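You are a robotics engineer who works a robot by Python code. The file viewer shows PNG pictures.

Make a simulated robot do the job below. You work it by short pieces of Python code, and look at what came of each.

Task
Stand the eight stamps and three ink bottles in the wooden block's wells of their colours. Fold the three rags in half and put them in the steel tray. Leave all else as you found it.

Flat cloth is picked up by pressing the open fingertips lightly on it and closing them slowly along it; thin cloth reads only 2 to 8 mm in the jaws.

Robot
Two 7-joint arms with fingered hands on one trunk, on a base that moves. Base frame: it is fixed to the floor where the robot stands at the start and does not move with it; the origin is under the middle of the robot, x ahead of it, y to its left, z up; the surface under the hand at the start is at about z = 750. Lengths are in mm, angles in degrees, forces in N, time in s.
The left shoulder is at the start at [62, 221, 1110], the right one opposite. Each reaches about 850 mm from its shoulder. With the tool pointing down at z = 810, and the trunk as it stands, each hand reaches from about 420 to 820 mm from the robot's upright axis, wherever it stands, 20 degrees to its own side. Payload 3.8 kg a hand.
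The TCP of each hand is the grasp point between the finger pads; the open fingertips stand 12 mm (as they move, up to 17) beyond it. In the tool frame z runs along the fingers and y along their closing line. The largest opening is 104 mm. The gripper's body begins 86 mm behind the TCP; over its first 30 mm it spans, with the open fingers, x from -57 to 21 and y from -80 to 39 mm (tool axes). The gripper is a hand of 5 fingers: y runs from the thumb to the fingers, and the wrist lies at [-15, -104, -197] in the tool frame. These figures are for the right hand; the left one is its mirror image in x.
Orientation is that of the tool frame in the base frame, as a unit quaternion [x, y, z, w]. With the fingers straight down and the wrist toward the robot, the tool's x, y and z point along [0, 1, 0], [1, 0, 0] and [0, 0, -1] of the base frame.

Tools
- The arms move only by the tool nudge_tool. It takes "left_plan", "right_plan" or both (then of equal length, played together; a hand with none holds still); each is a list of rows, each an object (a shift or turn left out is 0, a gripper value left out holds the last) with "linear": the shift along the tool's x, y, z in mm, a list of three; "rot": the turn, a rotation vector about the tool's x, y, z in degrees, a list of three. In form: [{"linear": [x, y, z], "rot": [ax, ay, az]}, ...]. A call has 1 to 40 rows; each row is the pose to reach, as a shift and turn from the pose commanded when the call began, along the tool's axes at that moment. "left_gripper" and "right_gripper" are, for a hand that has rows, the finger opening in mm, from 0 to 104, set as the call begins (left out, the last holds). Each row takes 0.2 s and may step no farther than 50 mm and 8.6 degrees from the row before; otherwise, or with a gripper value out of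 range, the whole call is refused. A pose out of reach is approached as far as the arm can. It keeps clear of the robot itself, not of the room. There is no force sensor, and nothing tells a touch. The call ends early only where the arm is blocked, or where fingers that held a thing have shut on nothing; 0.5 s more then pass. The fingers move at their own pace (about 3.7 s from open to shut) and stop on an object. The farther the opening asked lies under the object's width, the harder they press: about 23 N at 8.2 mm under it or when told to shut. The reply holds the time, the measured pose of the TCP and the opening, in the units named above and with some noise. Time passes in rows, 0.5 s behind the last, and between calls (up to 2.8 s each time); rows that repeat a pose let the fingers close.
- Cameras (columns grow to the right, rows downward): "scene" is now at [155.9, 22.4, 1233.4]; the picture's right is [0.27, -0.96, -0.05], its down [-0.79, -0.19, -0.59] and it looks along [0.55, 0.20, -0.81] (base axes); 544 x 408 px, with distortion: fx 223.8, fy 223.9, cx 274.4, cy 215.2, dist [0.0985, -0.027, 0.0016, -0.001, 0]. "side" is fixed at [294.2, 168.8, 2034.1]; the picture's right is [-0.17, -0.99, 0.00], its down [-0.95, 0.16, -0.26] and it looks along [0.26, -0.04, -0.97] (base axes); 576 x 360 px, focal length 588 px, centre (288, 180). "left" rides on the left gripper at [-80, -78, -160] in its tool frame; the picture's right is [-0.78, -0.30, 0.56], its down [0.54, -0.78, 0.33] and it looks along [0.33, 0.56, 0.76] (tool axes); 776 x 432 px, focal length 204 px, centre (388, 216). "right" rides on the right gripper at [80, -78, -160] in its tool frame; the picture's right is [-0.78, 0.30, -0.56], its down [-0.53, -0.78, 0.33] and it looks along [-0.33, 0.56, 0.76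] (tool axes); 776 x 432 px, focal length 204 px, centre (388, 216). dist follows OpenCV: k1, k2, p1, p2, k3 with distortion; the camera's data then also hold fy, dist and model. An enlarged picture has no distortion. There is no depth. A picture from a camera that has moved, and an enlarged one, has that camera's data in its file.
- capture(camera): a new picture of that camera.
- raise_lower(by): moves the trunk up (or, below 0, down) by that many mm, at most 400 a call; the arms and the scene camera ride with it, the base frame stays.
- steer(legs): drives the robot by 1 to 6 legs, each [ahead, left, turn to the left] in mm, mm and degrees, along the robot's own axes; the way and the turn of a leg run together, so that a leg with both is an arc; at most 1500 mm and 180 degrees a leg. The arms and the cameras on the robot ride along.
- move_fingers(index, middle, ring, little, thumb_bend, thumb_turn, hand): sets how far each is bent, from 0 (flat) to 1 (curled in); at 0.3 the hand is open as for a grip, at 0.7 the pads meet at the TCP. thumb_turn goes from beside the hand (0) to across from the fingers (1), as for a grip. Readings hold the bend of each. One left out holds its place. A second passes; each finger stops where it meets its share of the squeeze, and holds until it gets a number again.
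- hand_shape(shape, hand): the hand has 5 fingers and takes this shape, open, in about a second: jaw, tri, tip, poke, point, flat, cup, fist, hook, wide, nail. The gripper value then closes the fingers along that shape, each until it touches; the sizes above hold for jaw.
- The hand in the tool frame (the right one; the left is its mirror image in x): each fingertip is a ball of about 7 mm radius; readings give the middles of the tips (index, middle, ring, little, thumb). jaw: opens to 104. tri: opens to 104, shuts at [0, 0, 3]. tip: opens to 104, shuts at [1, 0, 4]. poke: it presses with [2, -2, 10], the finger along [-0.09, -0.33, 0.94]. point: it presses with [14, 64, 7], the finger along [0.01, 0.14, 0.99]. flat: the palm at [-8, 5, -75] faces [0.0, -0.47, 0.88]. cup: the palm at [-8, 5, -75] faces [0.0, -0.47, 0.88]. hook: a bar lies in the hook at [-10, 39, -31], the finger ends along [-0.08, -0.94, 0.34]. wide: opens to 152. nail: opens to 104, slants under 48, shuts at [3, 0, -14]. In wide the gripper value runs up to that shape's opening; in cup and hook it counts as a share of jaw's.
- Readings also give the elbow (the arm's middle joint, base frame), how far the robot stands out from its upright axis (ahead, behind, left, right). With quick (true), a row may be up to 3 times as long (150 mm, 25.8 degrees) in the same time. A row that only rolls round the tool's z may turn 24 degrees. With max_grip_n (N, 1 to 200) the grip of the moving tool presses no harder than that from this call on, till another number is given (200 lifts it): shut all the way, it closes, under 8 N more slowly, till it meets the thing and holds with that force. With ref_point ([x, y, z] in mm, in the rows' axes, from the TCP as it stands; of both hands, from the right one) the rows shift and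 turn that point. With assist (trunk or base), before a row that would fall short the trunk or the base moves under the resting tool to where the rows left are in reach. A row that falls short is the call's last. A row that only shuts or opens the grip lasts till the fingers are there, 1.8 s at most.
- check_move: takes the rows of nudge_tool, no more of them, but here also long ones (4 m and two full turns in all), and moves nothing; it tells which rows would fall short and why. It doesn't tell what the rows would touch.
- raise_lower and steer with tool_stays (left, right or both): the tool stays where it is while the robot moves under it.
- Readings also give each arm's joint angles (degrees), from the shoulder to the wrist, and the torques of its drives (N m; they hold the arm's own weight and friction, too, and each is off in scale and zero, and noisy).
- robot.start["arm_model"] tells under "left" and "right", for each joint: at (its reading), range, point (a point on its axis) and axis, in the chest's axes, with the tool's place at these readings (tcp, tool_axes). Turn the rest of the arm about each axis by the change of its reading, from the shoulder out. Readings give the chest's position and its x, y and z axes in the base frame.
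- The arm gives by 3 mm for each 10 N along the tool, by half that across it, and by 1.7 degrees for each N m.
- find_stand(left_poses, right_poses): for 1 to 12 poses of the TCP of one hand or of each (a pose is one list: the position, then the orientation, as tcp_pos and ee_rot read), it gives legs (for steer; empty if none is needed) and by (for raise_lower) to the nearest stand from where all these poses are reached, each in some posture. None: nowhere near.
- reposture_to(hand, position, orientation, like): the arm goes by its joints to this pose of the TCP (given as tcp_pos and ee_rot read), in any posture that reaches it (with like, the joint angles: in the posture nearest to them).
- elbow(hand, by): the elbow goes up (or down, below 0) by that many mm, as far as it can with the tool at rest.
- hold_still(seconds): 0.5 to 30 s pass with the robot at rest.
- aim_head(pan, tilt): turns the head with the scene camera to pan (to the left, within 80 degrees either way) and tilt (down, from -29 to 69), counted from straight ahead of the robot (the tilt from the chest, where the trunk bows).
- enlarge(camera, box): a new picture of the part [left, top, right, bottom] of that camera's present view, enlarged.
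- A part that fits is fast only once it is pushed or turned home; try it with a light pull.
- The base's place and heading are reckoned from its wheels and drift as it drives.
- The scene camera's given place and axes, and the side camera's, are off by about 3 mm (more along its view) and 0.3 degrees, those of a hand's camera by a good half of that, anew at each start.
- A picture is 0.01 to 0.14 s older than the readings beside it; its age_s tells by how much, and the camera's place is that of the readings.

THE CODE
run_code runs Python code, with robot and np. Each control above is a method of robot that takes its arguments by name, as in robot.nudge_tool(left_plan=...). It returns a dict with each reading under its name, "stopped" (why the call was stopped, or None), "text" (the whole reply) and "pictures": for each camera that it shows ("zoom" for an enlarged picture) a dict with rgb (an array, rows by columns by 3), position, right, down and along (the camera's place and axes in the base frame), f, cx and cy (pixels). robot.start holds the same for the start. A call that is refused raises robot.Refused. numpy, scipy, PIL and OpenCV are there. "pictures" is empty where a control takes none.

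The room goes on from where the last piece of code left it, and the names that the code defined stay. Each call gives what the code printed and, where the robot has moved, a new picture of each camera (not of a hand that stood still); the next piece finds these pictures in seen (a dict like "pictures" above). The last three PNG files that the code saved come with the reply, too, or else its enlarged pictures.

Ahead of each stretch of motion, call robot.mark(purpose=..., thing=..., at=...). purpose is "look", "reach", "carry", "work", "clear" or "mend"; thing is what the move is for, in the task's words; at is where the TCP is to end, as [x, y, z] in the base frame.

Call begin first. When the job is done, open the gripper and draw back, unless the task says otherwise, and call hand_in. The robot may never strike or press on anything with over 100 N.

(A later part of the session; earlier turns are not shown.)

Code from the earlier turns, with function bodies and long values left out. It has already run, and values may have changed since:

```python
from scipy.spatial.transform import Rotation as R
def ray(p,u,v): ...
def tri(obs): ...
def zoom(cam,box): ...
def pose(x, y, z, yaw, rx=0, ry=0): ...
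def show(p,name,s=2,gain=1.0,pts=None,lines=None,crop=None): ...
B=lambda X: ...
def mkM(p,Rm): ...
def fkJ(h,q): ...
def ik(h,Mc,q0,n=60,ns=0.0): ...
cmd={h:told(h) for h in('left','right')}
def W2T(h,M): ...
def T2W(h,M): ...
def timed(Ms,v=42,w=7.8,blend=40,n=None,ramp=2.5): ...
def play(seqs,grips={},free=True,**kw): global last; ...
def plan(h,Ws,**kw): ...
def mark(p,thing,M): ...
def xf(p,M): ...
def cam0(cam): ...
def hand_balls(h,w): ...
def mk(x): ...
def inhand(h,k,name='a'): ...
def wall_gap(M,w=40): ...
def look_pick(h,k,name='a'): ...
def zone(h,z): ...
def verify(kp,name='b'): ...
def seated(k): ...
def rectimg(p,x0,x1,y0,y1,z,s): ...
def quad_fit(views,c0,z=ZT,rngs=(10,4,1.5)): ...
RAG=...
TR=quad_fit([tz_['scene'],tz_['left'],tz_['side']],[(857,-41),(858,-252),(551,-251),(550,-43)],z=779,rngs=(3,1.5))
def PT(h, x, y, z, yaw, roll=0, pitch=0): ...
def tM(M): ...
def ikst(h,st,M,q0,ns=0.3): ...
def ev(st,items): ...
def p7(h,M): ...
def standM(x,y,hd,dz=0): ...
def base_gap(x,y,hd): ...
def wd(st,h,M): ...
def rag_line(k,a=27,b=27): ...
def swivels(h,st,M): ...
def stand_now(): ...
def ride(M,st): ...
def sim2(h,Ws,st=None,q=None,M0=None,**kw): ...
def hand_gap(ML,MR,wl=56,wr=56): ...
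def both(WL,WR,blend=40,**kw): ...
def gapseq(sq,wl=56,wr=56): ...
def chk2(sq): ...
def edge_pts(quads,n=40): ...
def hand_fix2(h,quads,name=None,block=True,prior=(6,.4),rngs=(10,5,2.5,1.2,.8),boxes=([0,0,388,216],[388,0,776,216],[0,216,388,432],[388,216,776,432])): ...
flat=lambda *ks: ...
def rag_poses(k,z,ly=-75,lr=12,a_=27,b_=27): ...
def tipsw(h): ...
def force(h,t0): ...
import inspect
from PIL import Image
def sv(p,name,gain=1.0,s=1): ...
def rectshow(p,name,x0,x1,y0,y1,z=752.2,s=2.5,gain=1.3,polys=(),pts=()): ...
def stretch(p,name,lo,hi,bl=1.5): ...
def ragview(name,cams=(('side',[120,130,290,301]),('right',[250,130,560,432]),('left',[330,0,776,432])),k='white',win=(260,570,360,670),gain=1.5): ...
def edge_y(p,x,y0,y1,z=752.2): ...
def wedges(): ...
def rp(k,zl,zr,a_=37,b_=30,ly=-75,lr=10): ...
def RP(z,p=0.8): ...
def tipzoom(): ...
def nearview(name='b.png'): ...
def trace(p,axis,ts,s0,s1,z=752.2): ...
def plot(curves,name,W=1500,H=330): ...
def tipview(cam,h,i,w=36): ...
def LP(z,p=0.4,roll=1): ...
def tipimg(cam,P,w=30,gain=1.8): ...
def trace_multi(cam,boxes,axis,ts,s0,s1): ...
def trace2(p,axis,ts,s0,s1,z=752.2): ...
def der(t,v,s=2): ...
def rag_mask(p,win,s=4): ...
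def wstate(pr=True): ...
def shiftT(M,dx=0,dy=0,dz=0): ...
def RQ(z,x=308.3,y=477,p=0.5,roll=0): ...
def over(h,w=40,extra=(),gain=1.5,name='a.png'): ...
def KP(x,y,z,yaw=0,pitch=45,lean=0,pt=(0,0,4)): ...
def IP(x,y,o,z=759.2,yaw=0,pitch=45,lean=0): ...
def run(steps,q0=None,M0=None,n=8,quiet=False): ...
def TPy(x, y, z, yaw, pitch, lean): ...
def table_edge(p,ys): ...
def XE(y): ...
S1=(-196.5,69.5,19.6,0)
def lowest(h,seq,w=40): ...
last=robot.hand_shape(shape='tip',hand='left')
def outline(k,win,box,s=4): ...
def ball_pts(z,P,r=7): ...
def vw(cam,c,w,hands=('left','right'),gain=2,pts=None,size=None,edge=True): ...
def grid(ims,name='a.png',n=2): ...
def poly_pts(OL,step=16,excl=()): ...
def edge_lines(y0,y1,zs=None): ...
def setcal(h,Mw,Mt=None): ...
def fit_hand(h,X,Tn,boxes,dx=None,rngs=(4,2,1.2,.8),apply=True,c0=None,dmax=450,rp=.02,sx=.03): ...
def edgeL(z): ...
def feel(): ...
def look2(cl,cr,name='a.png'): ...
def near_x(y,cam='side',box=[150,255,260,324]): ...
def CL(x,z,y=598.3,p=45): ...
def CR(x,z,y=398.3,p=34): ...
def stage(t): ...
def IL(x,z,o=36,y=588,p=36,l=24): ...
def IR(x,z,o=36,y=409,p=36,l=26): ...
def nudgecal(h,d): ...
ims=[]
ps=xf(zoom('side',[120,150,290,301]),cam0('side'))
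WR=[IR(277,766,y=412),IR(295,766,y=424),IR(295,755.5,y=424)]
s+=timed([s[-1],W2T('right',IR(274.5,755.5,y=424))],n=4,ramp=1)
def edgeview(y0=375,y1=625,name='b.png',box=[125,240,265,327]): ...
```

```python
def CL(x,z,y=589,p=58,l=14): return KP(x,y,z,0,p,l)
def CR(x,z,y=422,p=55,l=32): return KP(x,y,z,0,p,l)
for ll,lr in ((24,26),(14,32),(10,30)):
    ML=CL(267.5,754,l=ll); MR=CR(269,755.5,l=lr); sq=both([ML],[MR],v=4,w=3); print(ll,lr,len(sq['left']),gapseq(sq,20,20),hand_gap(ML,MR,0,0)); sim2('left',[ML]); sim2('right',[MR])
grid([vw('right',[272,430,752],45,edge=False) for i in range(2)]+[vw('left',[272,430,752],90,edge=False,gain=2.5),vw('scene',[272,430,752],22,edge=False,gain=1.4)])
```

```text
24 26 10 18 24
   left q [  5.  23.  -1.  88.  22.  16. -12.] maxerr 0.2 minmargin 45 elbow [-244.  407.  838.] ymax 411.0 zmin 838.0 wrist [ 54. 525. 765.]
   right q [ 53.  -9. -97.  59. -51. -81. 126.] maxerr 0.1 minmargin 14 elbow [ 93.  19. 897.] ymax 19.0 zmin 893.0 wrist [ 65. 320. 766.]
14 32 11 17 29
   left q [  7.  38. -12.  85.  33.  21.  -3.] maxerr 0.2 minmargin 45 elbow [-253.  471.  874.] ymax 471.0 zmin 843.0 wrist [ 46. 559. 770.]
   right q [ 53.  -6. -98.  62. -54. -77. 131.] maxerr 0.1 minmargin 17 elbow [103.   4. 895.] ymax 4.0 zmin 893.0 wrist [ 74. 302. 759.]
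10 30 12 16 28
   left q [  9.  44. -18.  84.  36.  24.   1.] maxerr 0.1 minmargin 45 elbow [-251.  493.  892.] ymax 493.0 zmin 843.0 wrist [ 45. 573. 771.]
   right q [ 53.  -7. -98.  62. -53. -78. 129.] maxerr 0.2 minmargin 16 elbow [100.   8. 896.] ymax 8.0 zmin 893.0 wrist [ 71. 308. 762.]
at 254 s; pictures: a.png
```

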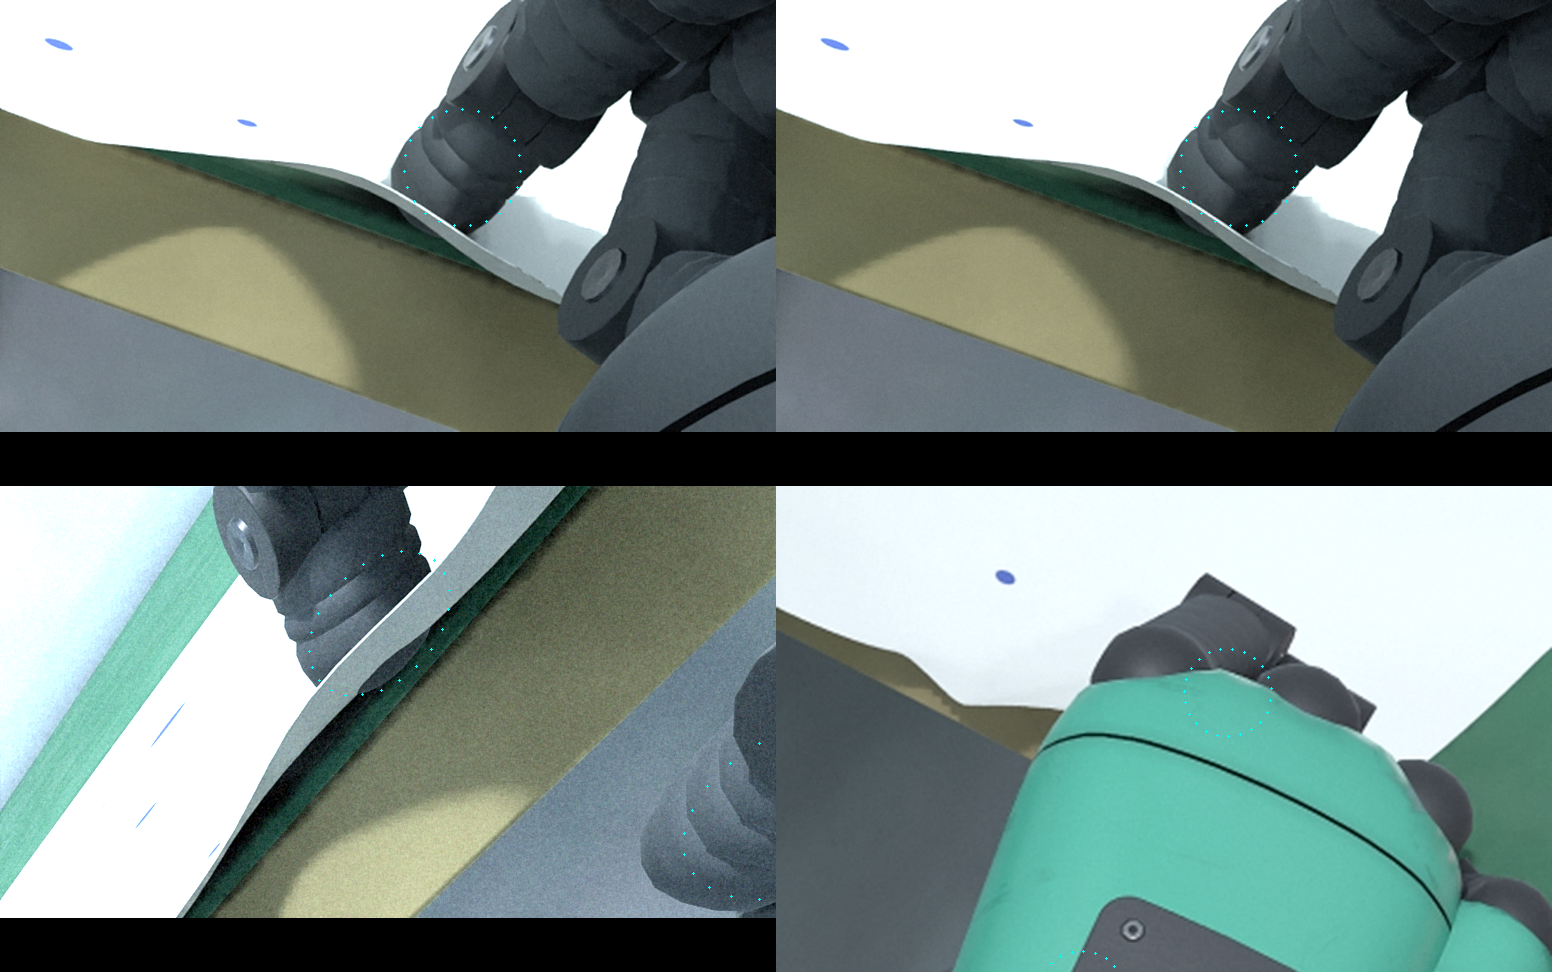

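```python
ML=CL(268.5,754.3,589,52,20); MR=CR(271,755.8,423,42,27)
sq={'left':plan('left',[ML],n=8,ramp=1.5),'right':plan('right',[MR],n=8,ramp=1.5)}; print(gapseq(sq,20,20))
for h in sq: sq[h]+=[sq[h][-1]]
mark('reach','white rag',MR)
r=play(sq,{'left':0,'right':0},max_grip_n=15); feel()
for h in cmd: print(last[h+'_fingertips'][0],last[h+'_fingertips'][4])
look2([270,590,752],[272,423,752])
```

```text
18
t 256.2 n 9 stopped None
left world [265.3 587.9 755.9  -0.2  47.7  20.3] grip 0.3 err [-0.1  0.3 -0.7] [ 0.2 -0.1  0.2] q [4, 29, -3, 92, 26, 8, -10] elbow [-250.  433.  850.]
right world [267.2 422.  759.   -0.   36.6  27.1] grip 3.1 err [-1.1  1.3  0.6] [ 0.1 -0.1  0.1] q [53, -5, -90, 70, -41, -76, 120] elbow [109.   3. 896.]
left F [ 1.6 -1.  -0.4] err [-0.2  0.2 -0.7] w 0.3 tips [[277.2, 589.2, 765.9], [266.7, 588.5, 752.9]]
right F [-6.6 -5.5  2.5] err [-1.4  0.8  0.6] w 3.1 tips [[280.2, 424.2, 767.3], [269.4, 423.8, 757.5]]
[0.2, 15.2, 3.5] [-0.4, -1.5, 3.0]
[0.8, 15.2, 3.3] [0.4, 0.6, 3.2]
at 258 s; pictures: scene, right, left, side, a.png
```

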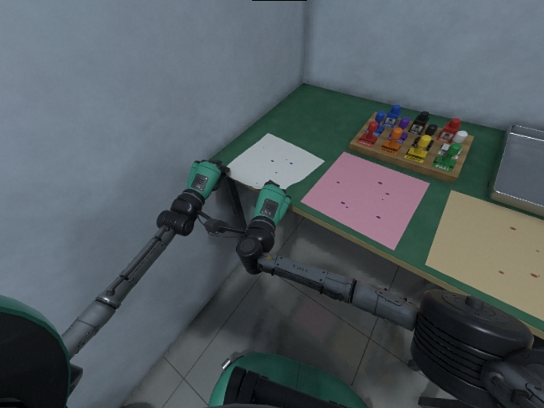

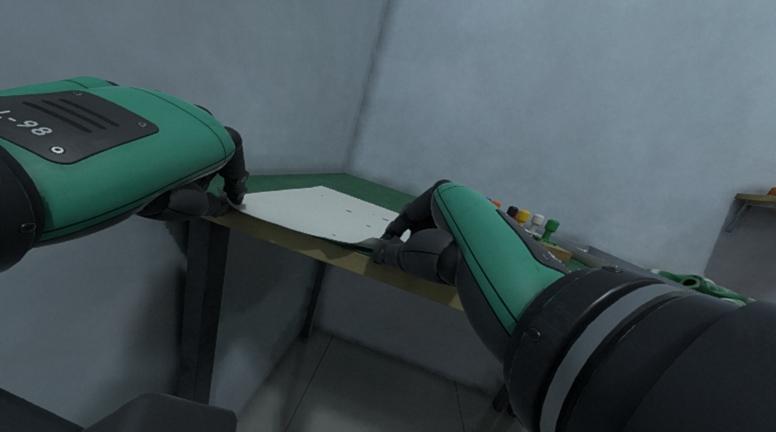

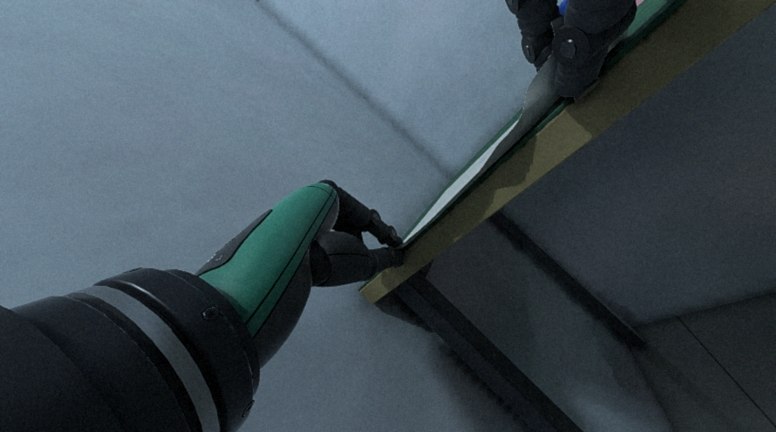

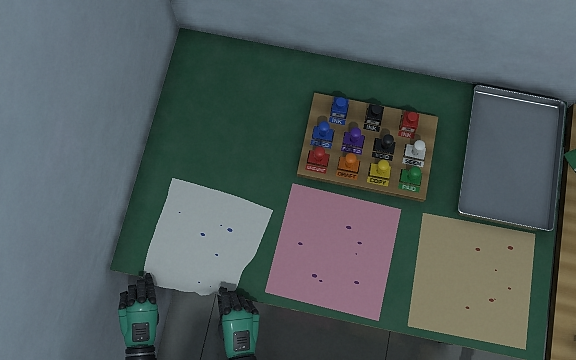

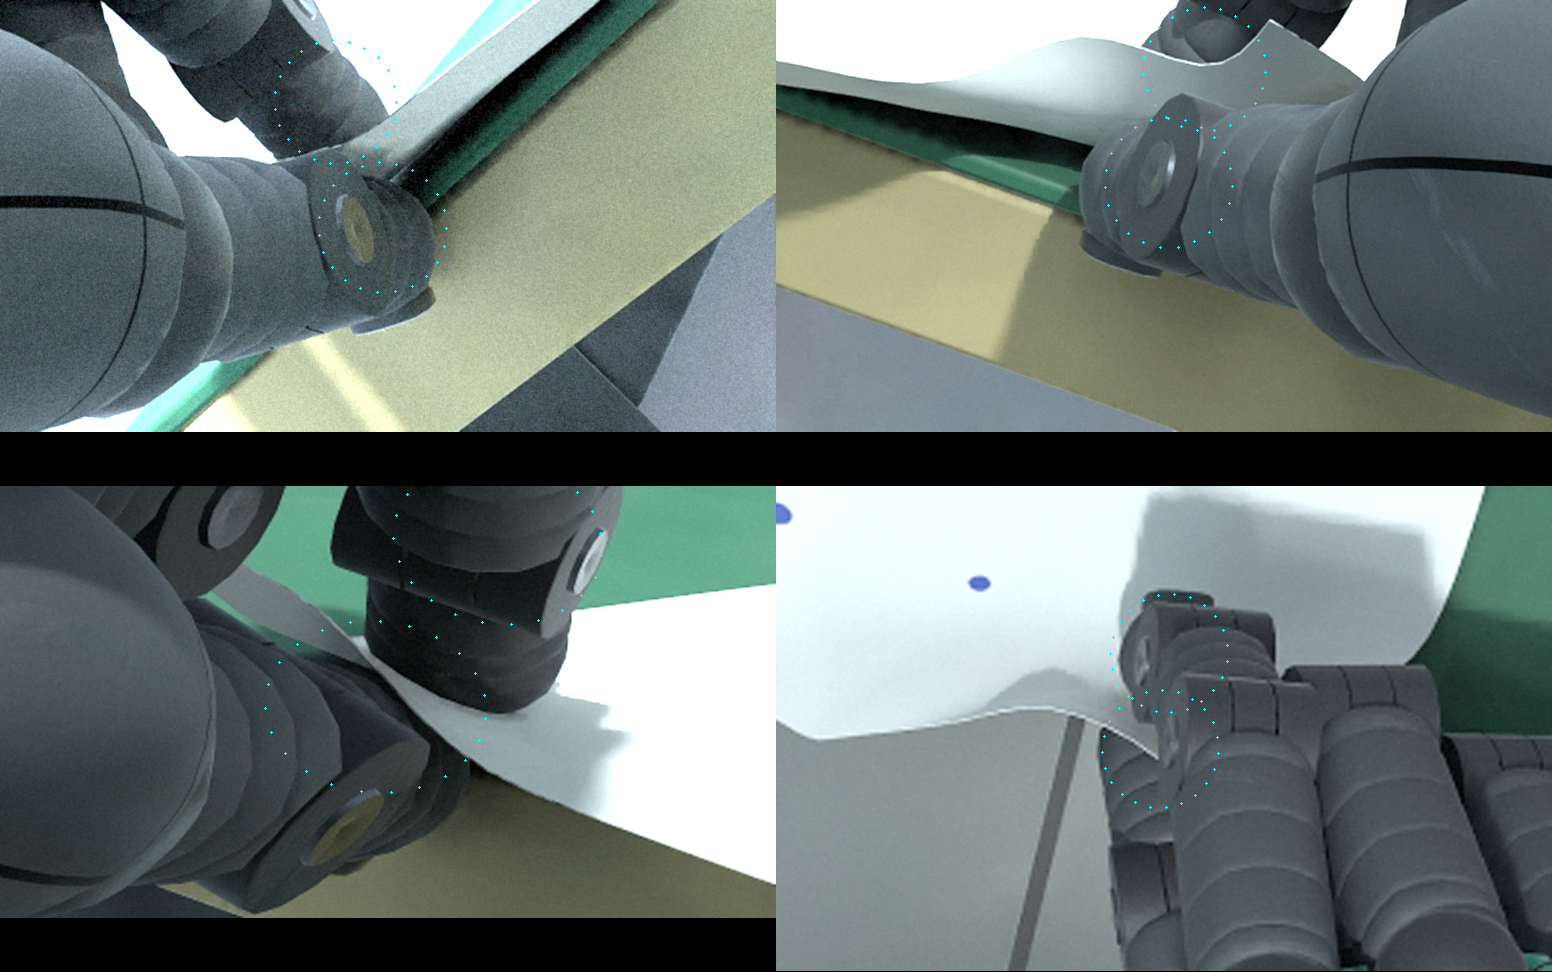

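```python
WL=[CL(267,765,589,52,20),CL(275,805,591,48,20)]; WR=[CR(268,767,423,42,27),CR(275,805,418,42,27)]
sq=both(WL,WR,blend=8,v=10); print(len(sq['left']),gapseq(sq,0,0))
mark('carry','white rag',WR[-1])
r=play(sq); feel()
for h in cmd: print(last[h+'_fingertips'][0],last[h+'_fingertips'][4])
look2([275,591,805],[275,418,805])
```

```text
8 27
t 259.9 n 8 stopped None
left world [272.4 590.2 806.3   0.4  44.3  20. ] grip 0.0 err [ 0.4  0.4 -1.2] [-0.2 -0.1  0.2] q [5, 29, 2, 101, 26, -7, -10] elbow [-247.  437.  853.]
right world [272.5 416.5 807.4  -0.   36.7  26.9] grip 3.1 err [ 0.   0.4 -0.2] [-0.  -0.  -0.1] q [56, -2, -88, 79, -38, -79, 114] elbow [128.  -9. 906.]
left F [ 0.5 -2.2  0.4] err [ 0.2  0.6 -1.2] w 0.0 tips [[277.6, 588.8, 806.4], [272.9, 598.7, 808.7]]
right F [-3.5 -2.1  0.1] err [-0.1  0.4 -0.2] w 3.1 tips [[285.5, 418.7, 815.7], [274.7, 418.3, 805.9]]
[-2.6, 3.5, 3.0] [8.4, 2.1, 1.7]
[0.8, 15.2, 3.3] [0.4, 0.6, 3.2]
at 261 s; pictures: scene, right, left, side, a.png
```

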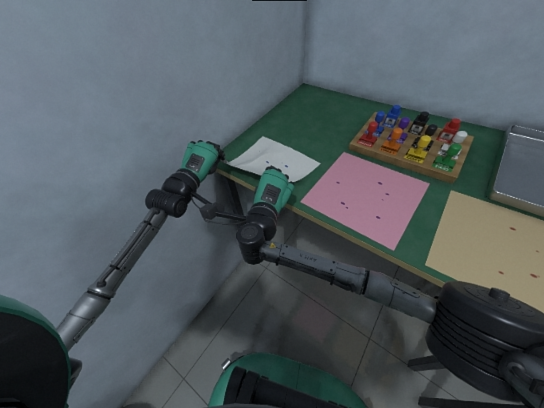

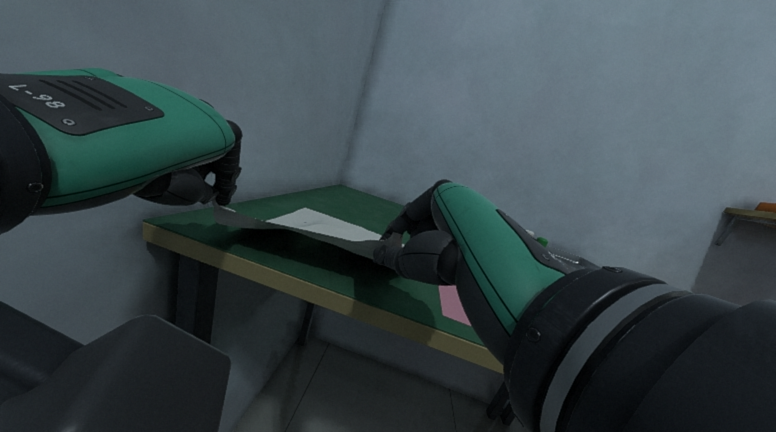

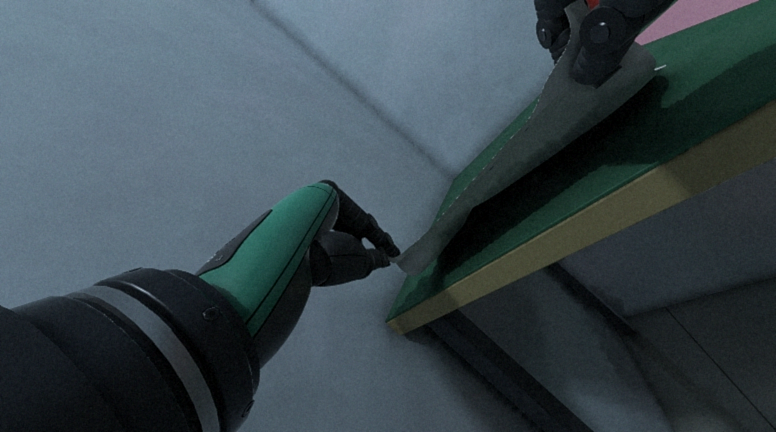

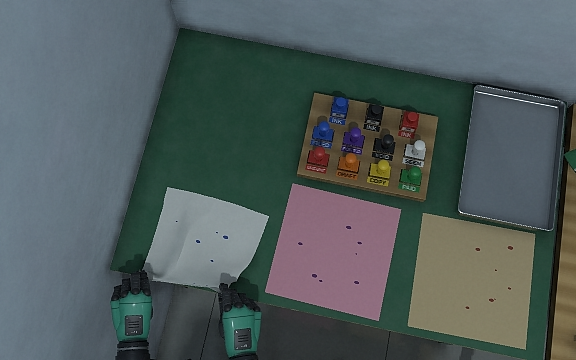

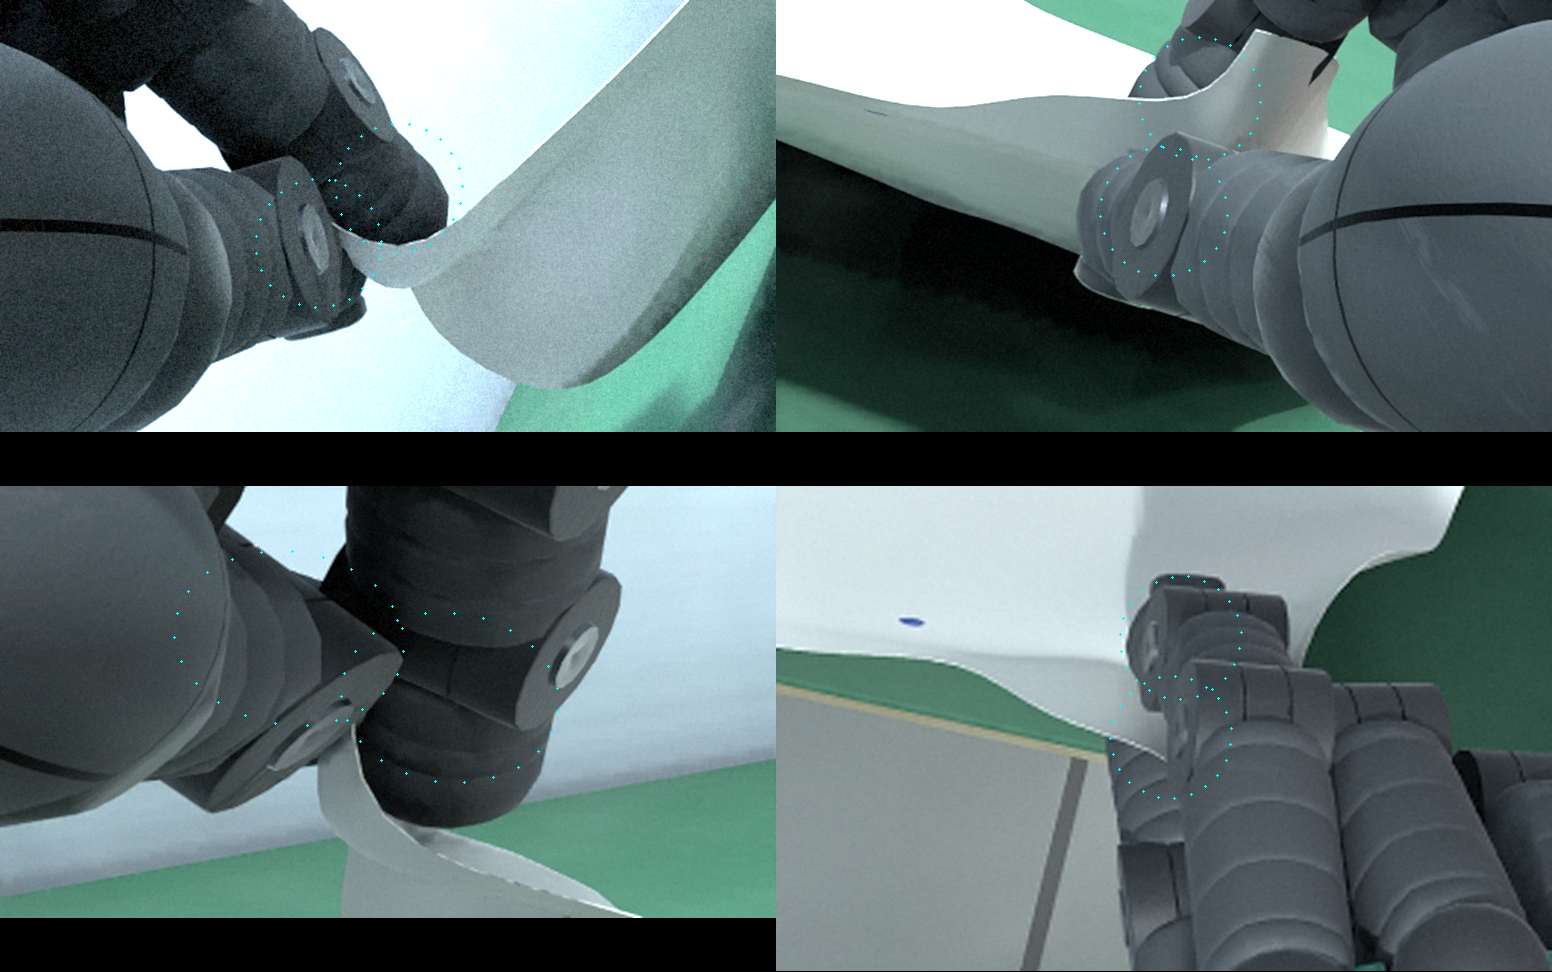

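```python
grid([vw('left',[275,594,805],30,hands=(),edge=False,gain=2.8),vw('right',[275,594,805],26,hands=(),edge=False,gain=2.8),vw('scene',[275,594,805],16,hands=(),edge=False,gain=1.8),vw('side',[285,594,805],24,hands=(),edge=False,gain=1.8)])
ps=xf(zoom('side',[120,150,290,301]),cam0('side')); sv(ps,'b.png',1.5,1.5)
```

```text
at 266 s; pictures: a.png, b.png
```

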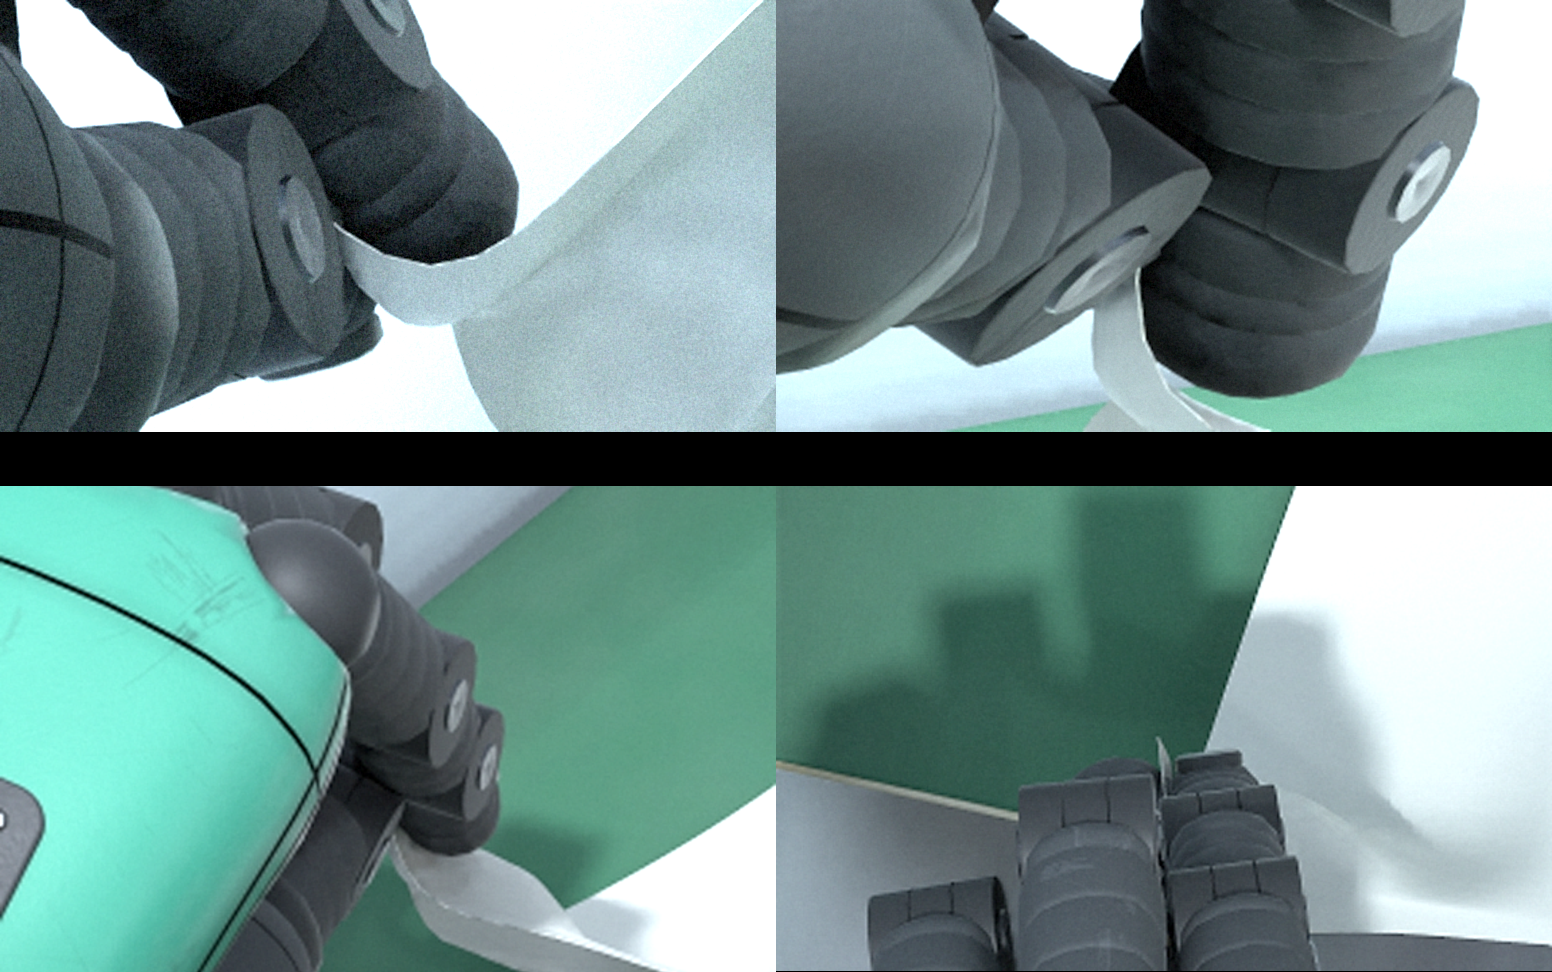

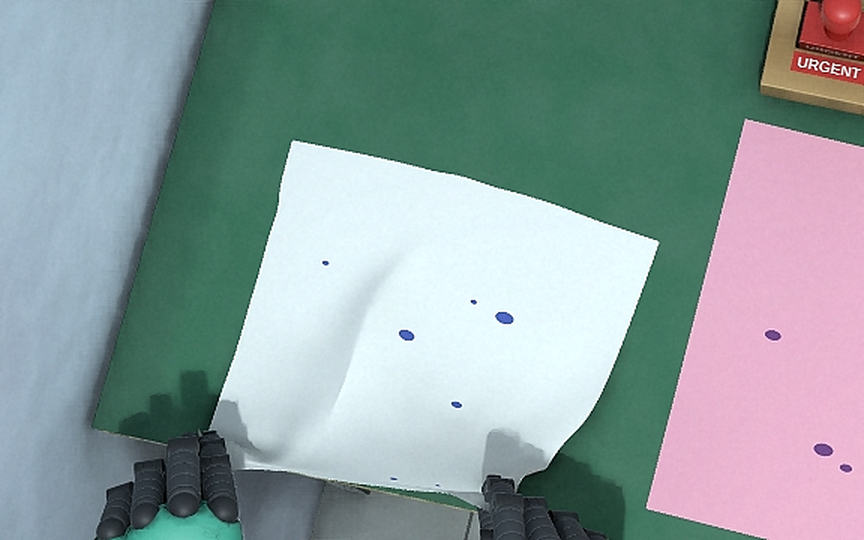

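```python
print(TR)
def body_balls(h,M,w=0):
    sx=np.array([1 if h=='right' else -1,1,1,1])
    E=np.array([[-15,18,-88,24],[8,15,-88,18],[-38,12,-88,20],[-15,-15,-112,30],[-15,-45,-135,38],[-15,-75,-165,38],[-15,-104,-197,46],[84,-85,-169,26],[50,-72,-160,12],[-9,13,-38,9],[-26,10,-46,9],[-40,8,-55,9]],float)*sx
    Bs=np.r_[hand_balls(h,w),E]; V=tM(M); return Bs[:,:3]@V[:3,:3].T+V[:3,3],Bs[:,3]
def boxd(P,lo,hi): return np.linalg.norm(np.clip(np.maximum(np.array(lo)-P,P-np.array(hi)),0,None),axis=1)
OBS={'stamps':([575,45,752],[752,305,833]),'block':([564,29.5,752],[763,318.6,774]),'rimL':([549,-46,752],[858,-41,779]),'rimR':([549,-251,752],[858,-246,779]),'rimN':([549,-251,752],[554,-41,779]),'rimF':([853,-251,752],[858,-41,779]),'wallF':([868,-900,0],[900,900,2000]),'wallL':([-900,674,0],[900,700,2000])}
def clear(h,M,P=None,w=0):
    C,r_=body_balls(h,M,w)
    if P is not None: s=np.linspace(0,1,8)[:,None]; C=np.r_[C,P[3]+(P[5]-P[3])*s]; r_=np.r_[r_,np.interp(s[:,0],[0,.3,1],[65,42,35])]
    d={k:(boxd(C,*b)-r_).min() for k,b in OBS.items()}; k=min(d,key=d.get); return k,round(d[k])
def run(steps,q0=None,n=8,quiet=False):
    q={h:np.array(last[h+'_joint angles']) for h in cmd} if q0 is None else dict(q0)
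    from scipy.spatial.transform import Slerp
    for lab,st,ML,MR in steps:
        C=standM(*st); Ci=np.linalg.inv(C); tg={'left':Ci@tM(ML),'right':Ci@tM(MR)}; gap=999
        pv={h:fkJ(h,q[h])[0] for h in q}; res={h:[] for h in q}
        for t in np.linspace(0,1,n+1)[1:]:
            Ms={}
            for h in q:
                Ms[h]=mkM(pv[h][:3,3]*(1-t)+tg[h][:3,3]*t,Slerp([0,1],R.from_matrix([pv[h][:3,:3],tg[h][:3,:3]]))(t).as_matrix())
                q[h],e,mg,P=ik(h,Ms[h],q[h],25); res[h].append((e,mg,P@C[:3,:3].T+C[:3,3]))
            gap=min(gap,hand_gap(Ms['left'],Ms['right'],0,0))
        S=np.linalg.inv(pose(st[0],st[1],0,st[2]))
        if not quiet:
            print(lab,st,'gap',gap)
            for h,M in (('left',ML),('right',MR)):
                P=res[h][-1][2]; print('   ',h[0],'q',q[h].round().astype(int).tolist(),'err',round(max(a[0] for a in res[h])),'mg',round(min(a[1] for a in res[h])),'elb',P[3].round().astype(int).tolist(),'wr',P[5].round().astype(int).tolist(),'body',(S@np.r_[P[3],1])[:2].round().astype(int).tolist(),'d',wd(st,h,M),clear(h,M,P))
    return q
q1=run([('lift',S1,KP(380,540,1040,0,35,20),KP(380,340,1040,0,35,27))])
for P2,yl,ll,yr,lr in (((30,20,-25,0),-60,20,-50,30),((40,20,-20,0),-55,20,-45,25),((30,20,-35,0),-65,20,-55,30)):
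    print('=====')
    q=run([('pre',P2,KP(790,-90,1045,yl,30,ll),KP(590,-90,1045,yr,30,lr)),
 ('down',P2,KP(815,-85,995,yl,30,ll),KP(613,-85,995,yr,30,lr)),
 ('mid',P2,KP(815,-205,880,yl,25,ll),KP(613,-205,880,yr,25,lr)),
 ('end',P2,KP(815,-92,772,yl,15,ll),KP(613,-92,772,yr,15,lr))],q0=q1)
```

```text
[[ 857.95  -41.19]
 [ 857.28 -251.25]
 [ 547.35 -250.81]
 [ 550.68  -41.82]]
lift (-196.5, 69.5, 19.6, 0) gap 32
    l q [50, 21, -8, 103, 17, -64, -6] err 0 mg 35 elb [-58, 460, 916] wr [183, 485, 1139] body [262, 322] d 435 ('wallL', 92)
    r q [74, 14, -61, 103, -4, -83, 84] err 0 mg 25 elb [205, -68, 993] wr [195, 235, 1121] body [332, -264] d 435 ('stamps', 267)
=====
pre (30, 20, -25, 0) gap 35
    l q [61, 22, -11, 87, 37, -63, -23] err 0 mg 43 elb [434, 189, 957] wr [649, 45, 1161] body [295, 324] d 491 ('wallF', 44)
    r q [74, -1, -65, 103, -9, -100, 91] err 0 mg 15 elb [253, -291, 993] wr [391, -30, 1137] body [333, -188] d 434 ('stamps', 236)
down (30, 20, -25, 0) gap 35
    l q [58, 22, -10, 81, 39, -56, -29] err 0 mg 45 elb [427, 192, 946] wr [674, 50, 1111] body [287, 323] d 511 ('wallF', 19)
    r q [71, -2, -69, 97, -12, -94, 95] err 0 mg 15 elb [246, -286, 977] wr [414, -25, 1087] body [325, -186] d 457 ('stamps', 192)
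mid (30, 20, -25, 0) gap 36
    l q [63, 7, -20, 57, 27, -41, -27] err 0 mg 30 elb [417, 111, 953] wr [679, -79, 1012] body [312, 246] d 574 ('wallF', 17)
    r q [61, 19, -68, 100, -10, -76, 100] err 0 mg 23 elb [174, -366, 937] wr [420, -152, 987] body [294, -288] d 445 ('rimR', 89)
end (30, 20, -25, 0) gap 37
    l q [53, 17, -19, 59, 36, -43, -37] err 0 mg 31 elb [405, 173, 919] wr [692, 12, 933] body [276, 297] d 569 ('rimF', 10)
    r q [55, 2, -74, 82, -14, -74, 110] err 0 mg 25 elb [194, -281, 905] wr [433, -55, 906] body [276, -203] d 506 ('rimN', 16)
=====
pre (40, 20, -20, 0) gap 16
    l q [63, 15, -16, 86, 28, -63, -17] err 0 mg 38 elb [428, 186, 959] wr [638, 32, 1161] body [308, 289] d 494 ('wallF', 46)
    r q [75, 5, -63, 109, -6, -105, 86] err 0 mg 10 elb [280, -303, 993] wr [394, -34, 1145] body [336, -221] d 410 ('stamps', 237)
down (40, 20, -20, 0) gap 16
    l q [60, 15, -16, 80, 30, -55, -21] err 0 mg 38 elb [421, 190, 947] wr [663, 37, 1111] body [300, 290] d 514 ('wallF', 21)
    r q [71, 5, -67, 104, -9, -98, 91] err 0 mg 11 elb [272, -299, 976] wr [417, -29, 1095] body [327, -221] d 431 ('stamps', 193)
mid (40, 20, -20, 0) gap 17
    l q [65, 0, -24, 53, 17, -39, -17] err 0 mg 23 elb [411, 107, 962] wr [669, -92, 1012] body [319, 209] d 583 ('wallF', 19)
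    r q [60, 26, -66, 107, -7, -79, 96] err 0 mg 19 elb [193, -383, 940] wr [424, -155, 995] body [281, -327] d 417 ('rimR', 91)
end (40, 20, -20, 0) gap 18
    l q [55, 11, -24, 57, 27, -41, -27] err 0 mg 24 elb [401, 170, 923] wr [683, 0, 933] body [288, 265] d 574 ('rimF', 10)
    r q [54, 9, -72, 90, -11, -78, 104] err 0 mg 32 elb [216, -300, 904] wr [440, -58, 915] body [275, -240] d 482 ('rimN', 17)
=====
pre (30, 20, -35, 0) gap 41
    l q [51, 33, 2, 94, 46, -67, -27] err 0 mg 42 elb [452, 191, 945] wr [661, 57, 1161] body [248, 382] d 466 ('wallF', 42)
    r q [77, -15, -69, 91, -10, -98, 93] err 0 mg 8 elb [225, -262, 1008] wr [397, -13, 1137] body [322, -119] d 479 ('stamps', 236)
down (30, 20, -35, 0) gap 50
    l q [48, 32, 2, 89, 48, -60, -34] err 0 mg 49 elb [443, 193, 932] wr [686, 62, 1111] body [239, 378] d 486 ('wallF', 17)
    r q [74, -16, -73, 84, -12, -92, 97] err 0 mg 7 elb [221, -253, 994] wr [420, -8, 1087] body [313, -114] d 502 ('stamps', 192)
mid (30, 20, -35, 0) gap 50
    l q [53, 19, -10, 70, 34, -46, -33] err 0 mg 42 elb [433, 117, 924] wr [691, -68, 1012] body [274, 311] d 542 ('wallF', 16)
    r q [65, 3, -73, 88, -11, -76, 102] err 0 mg 10 elb [163, -330, 946] wr [425, -135, 987] body [310, -210] d 488 ('rimR', 89)
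end (30, 20, -35, 0) gap 49
    l q [41, 28, -7, 71, 44, -47, -42] err 0 mg 43 elb [416, 183, 901] wr [702, 22, 933] body [223, 355] d 541 ('rimF', 9)
    r q [57, -12, -79, 69, -14, -73, 112] err 0 mg 11 elb [178, -242, 922] wr [437, -39, 906] body [272, -130] d 546 ('rimN', 16)
at 266 s; pictures: none, as the robot has not moved
```

```python
WL=[KP(325,585,900,0,40,20),KP(380,545,1040,0,35,20)]; WR=[KP(325,393,900,0,40,27),KP(380,345,1040,0,35,27)]
sq=both(WL,WR,blend=80,v=24); print(len(sq['left']),gapseq(sq,0,0))
mark('carry','white rag',WR[-1])
r=play(sq); feel()
for h in cmd: print(last[h+'_fingertips'][0],last[h+'_fingertips'][4])
grid([vw('scene',[385,445,930],95,hands=(),edge=False,gain=1.6),vw('side',[385,445,930],90,hands=(),edge=False,gain=1.6),vw('left',[380,545,1040],45,hands=(),edge=False,gain=2.5),vw('right',[380,345,1040],45,hands=(),edge=False,gain=2.5)])
```

```text
14 27
t 269.7 n 14 stopped None
left world [ 378.   543.7 1041.6   -0.    32.9   20. ] grip 0.0 err [ 0.2  0.  -1.5] [-0.1 -0.2 -0. ] q [50, 23, -8, 102, 18, -62, -6] elbow [-60. 471. 918.]
right world [ 377.3  344.  1043.1    0.4   30.6   27. ] grip 3.1 err [-0.3  1.   0.2] [-0.2  0.1  0.3] q [74, 13, -62, 102, -4, -83, 85] elbow [209. -62. 992.]
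left F [-21.5  -4.2  -4. ] err [ 0.1  0.1 -1.5] w 0.0 tips [[381.1, 540.5, 1039.1], [379.4, 551.0, 1044.0]]
right F [-11.9  -3.7  -3.9] err [-0.6  0.8  0.2] w 3.1 tips [[391.3, 346.3, 1049.7], [379.4, 345.8, 1041.3]]
[-4.3, 1.1, 2.5] [7.3, 2.6, 1.4]
[0.8, 15.2, 3.3] [0.4, 0.6, 3.2]
at 271 s; pictures: scene, right, left, side, a.png
```

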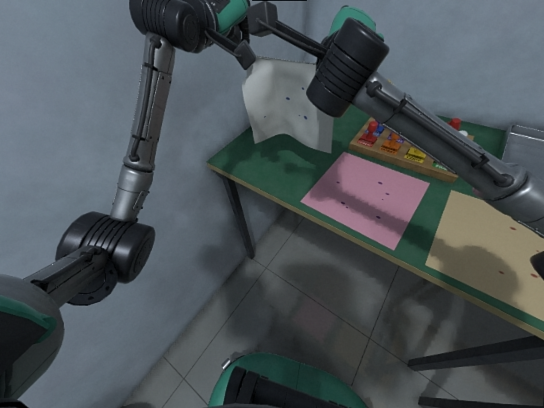

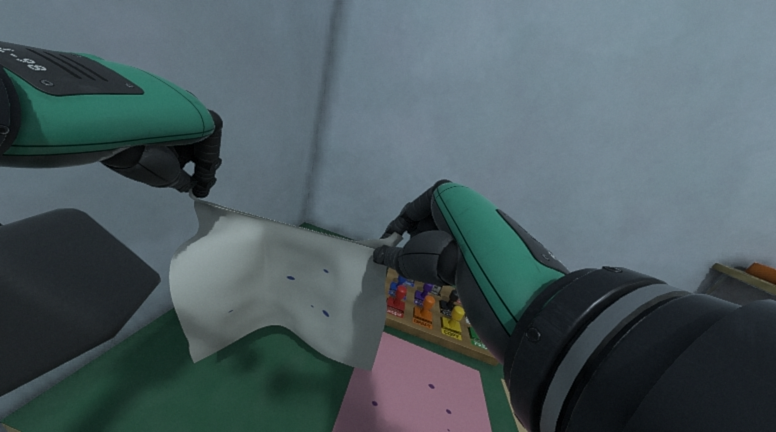

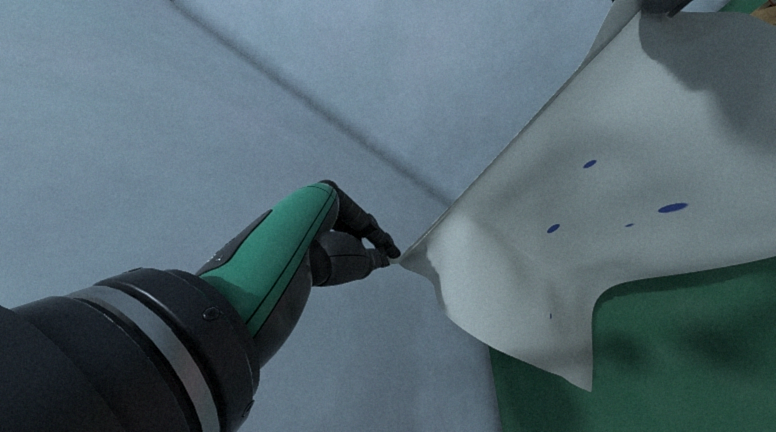

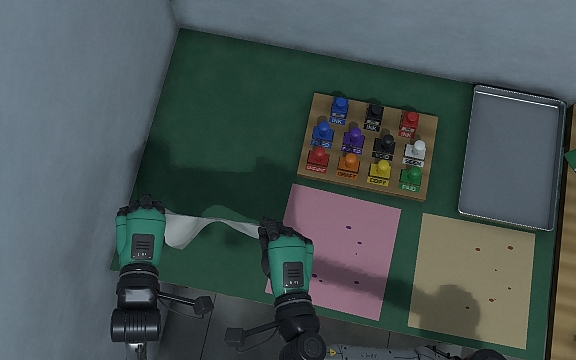

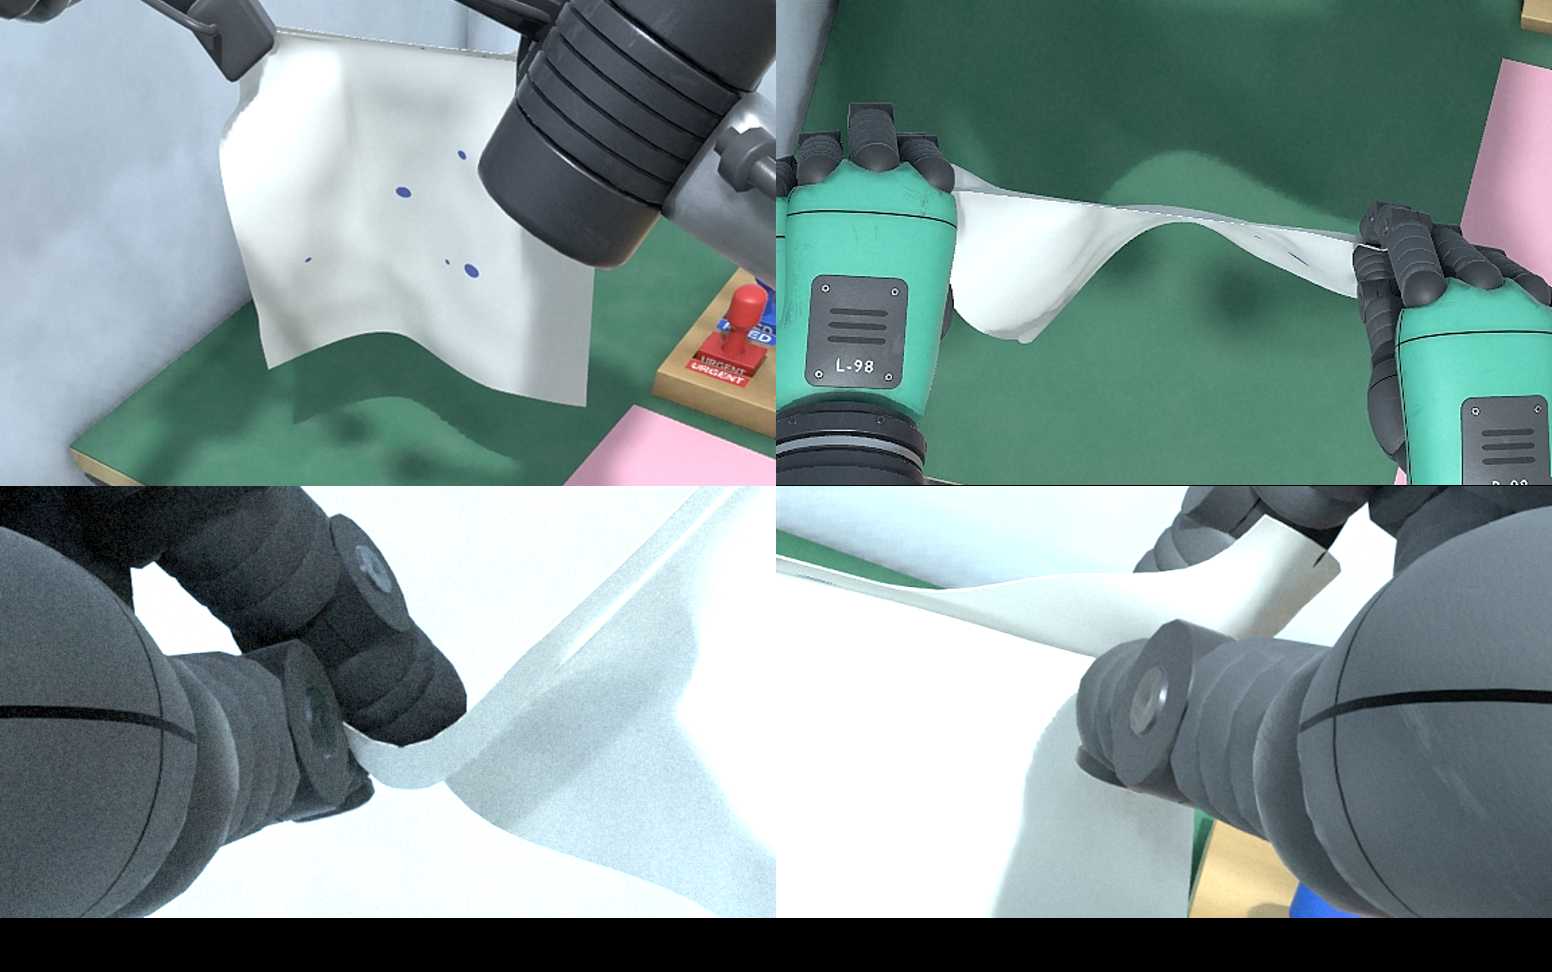

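```python
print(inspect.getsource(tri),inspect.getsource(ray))
PS={c:xf(robot.capture(camera=c)['pictures'][c],cam0(c)) for c in ('scene','left','right')}
zr_=xf(zoom('right',[140,180,420,400]),cam0('right')); zl_=xf(zoom('left',[400,190,776,400]),cam0('left')); zs_=xf(zoom('scene',[220,50,360,165]),cam0('scene'))
show(zr_,'a.png',1.5,2); show(zl_,'b.png',1.5,2); show(zs_,'c.png',2,1.5)
```

```text
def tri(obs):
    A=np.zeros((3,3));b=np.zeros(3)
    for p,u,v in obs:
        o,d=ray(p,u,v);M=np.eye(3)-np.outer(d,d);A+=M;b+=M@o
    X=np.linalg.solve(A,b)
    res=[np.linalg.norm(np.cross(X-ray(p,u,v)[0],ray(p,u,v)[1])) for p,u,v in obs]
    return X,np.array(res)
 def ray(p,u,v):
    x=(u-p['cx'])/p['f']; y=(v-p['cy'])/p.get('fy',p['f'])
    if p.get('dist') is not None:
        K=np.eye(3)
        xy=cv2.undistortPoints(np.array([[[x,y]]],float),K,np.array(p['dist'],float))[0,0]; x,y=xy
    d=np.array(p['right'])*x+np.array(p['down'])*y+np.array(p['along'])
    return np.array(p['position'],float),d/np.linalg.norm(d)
at 275 s; pictures: a.png, b.png, c.png
```

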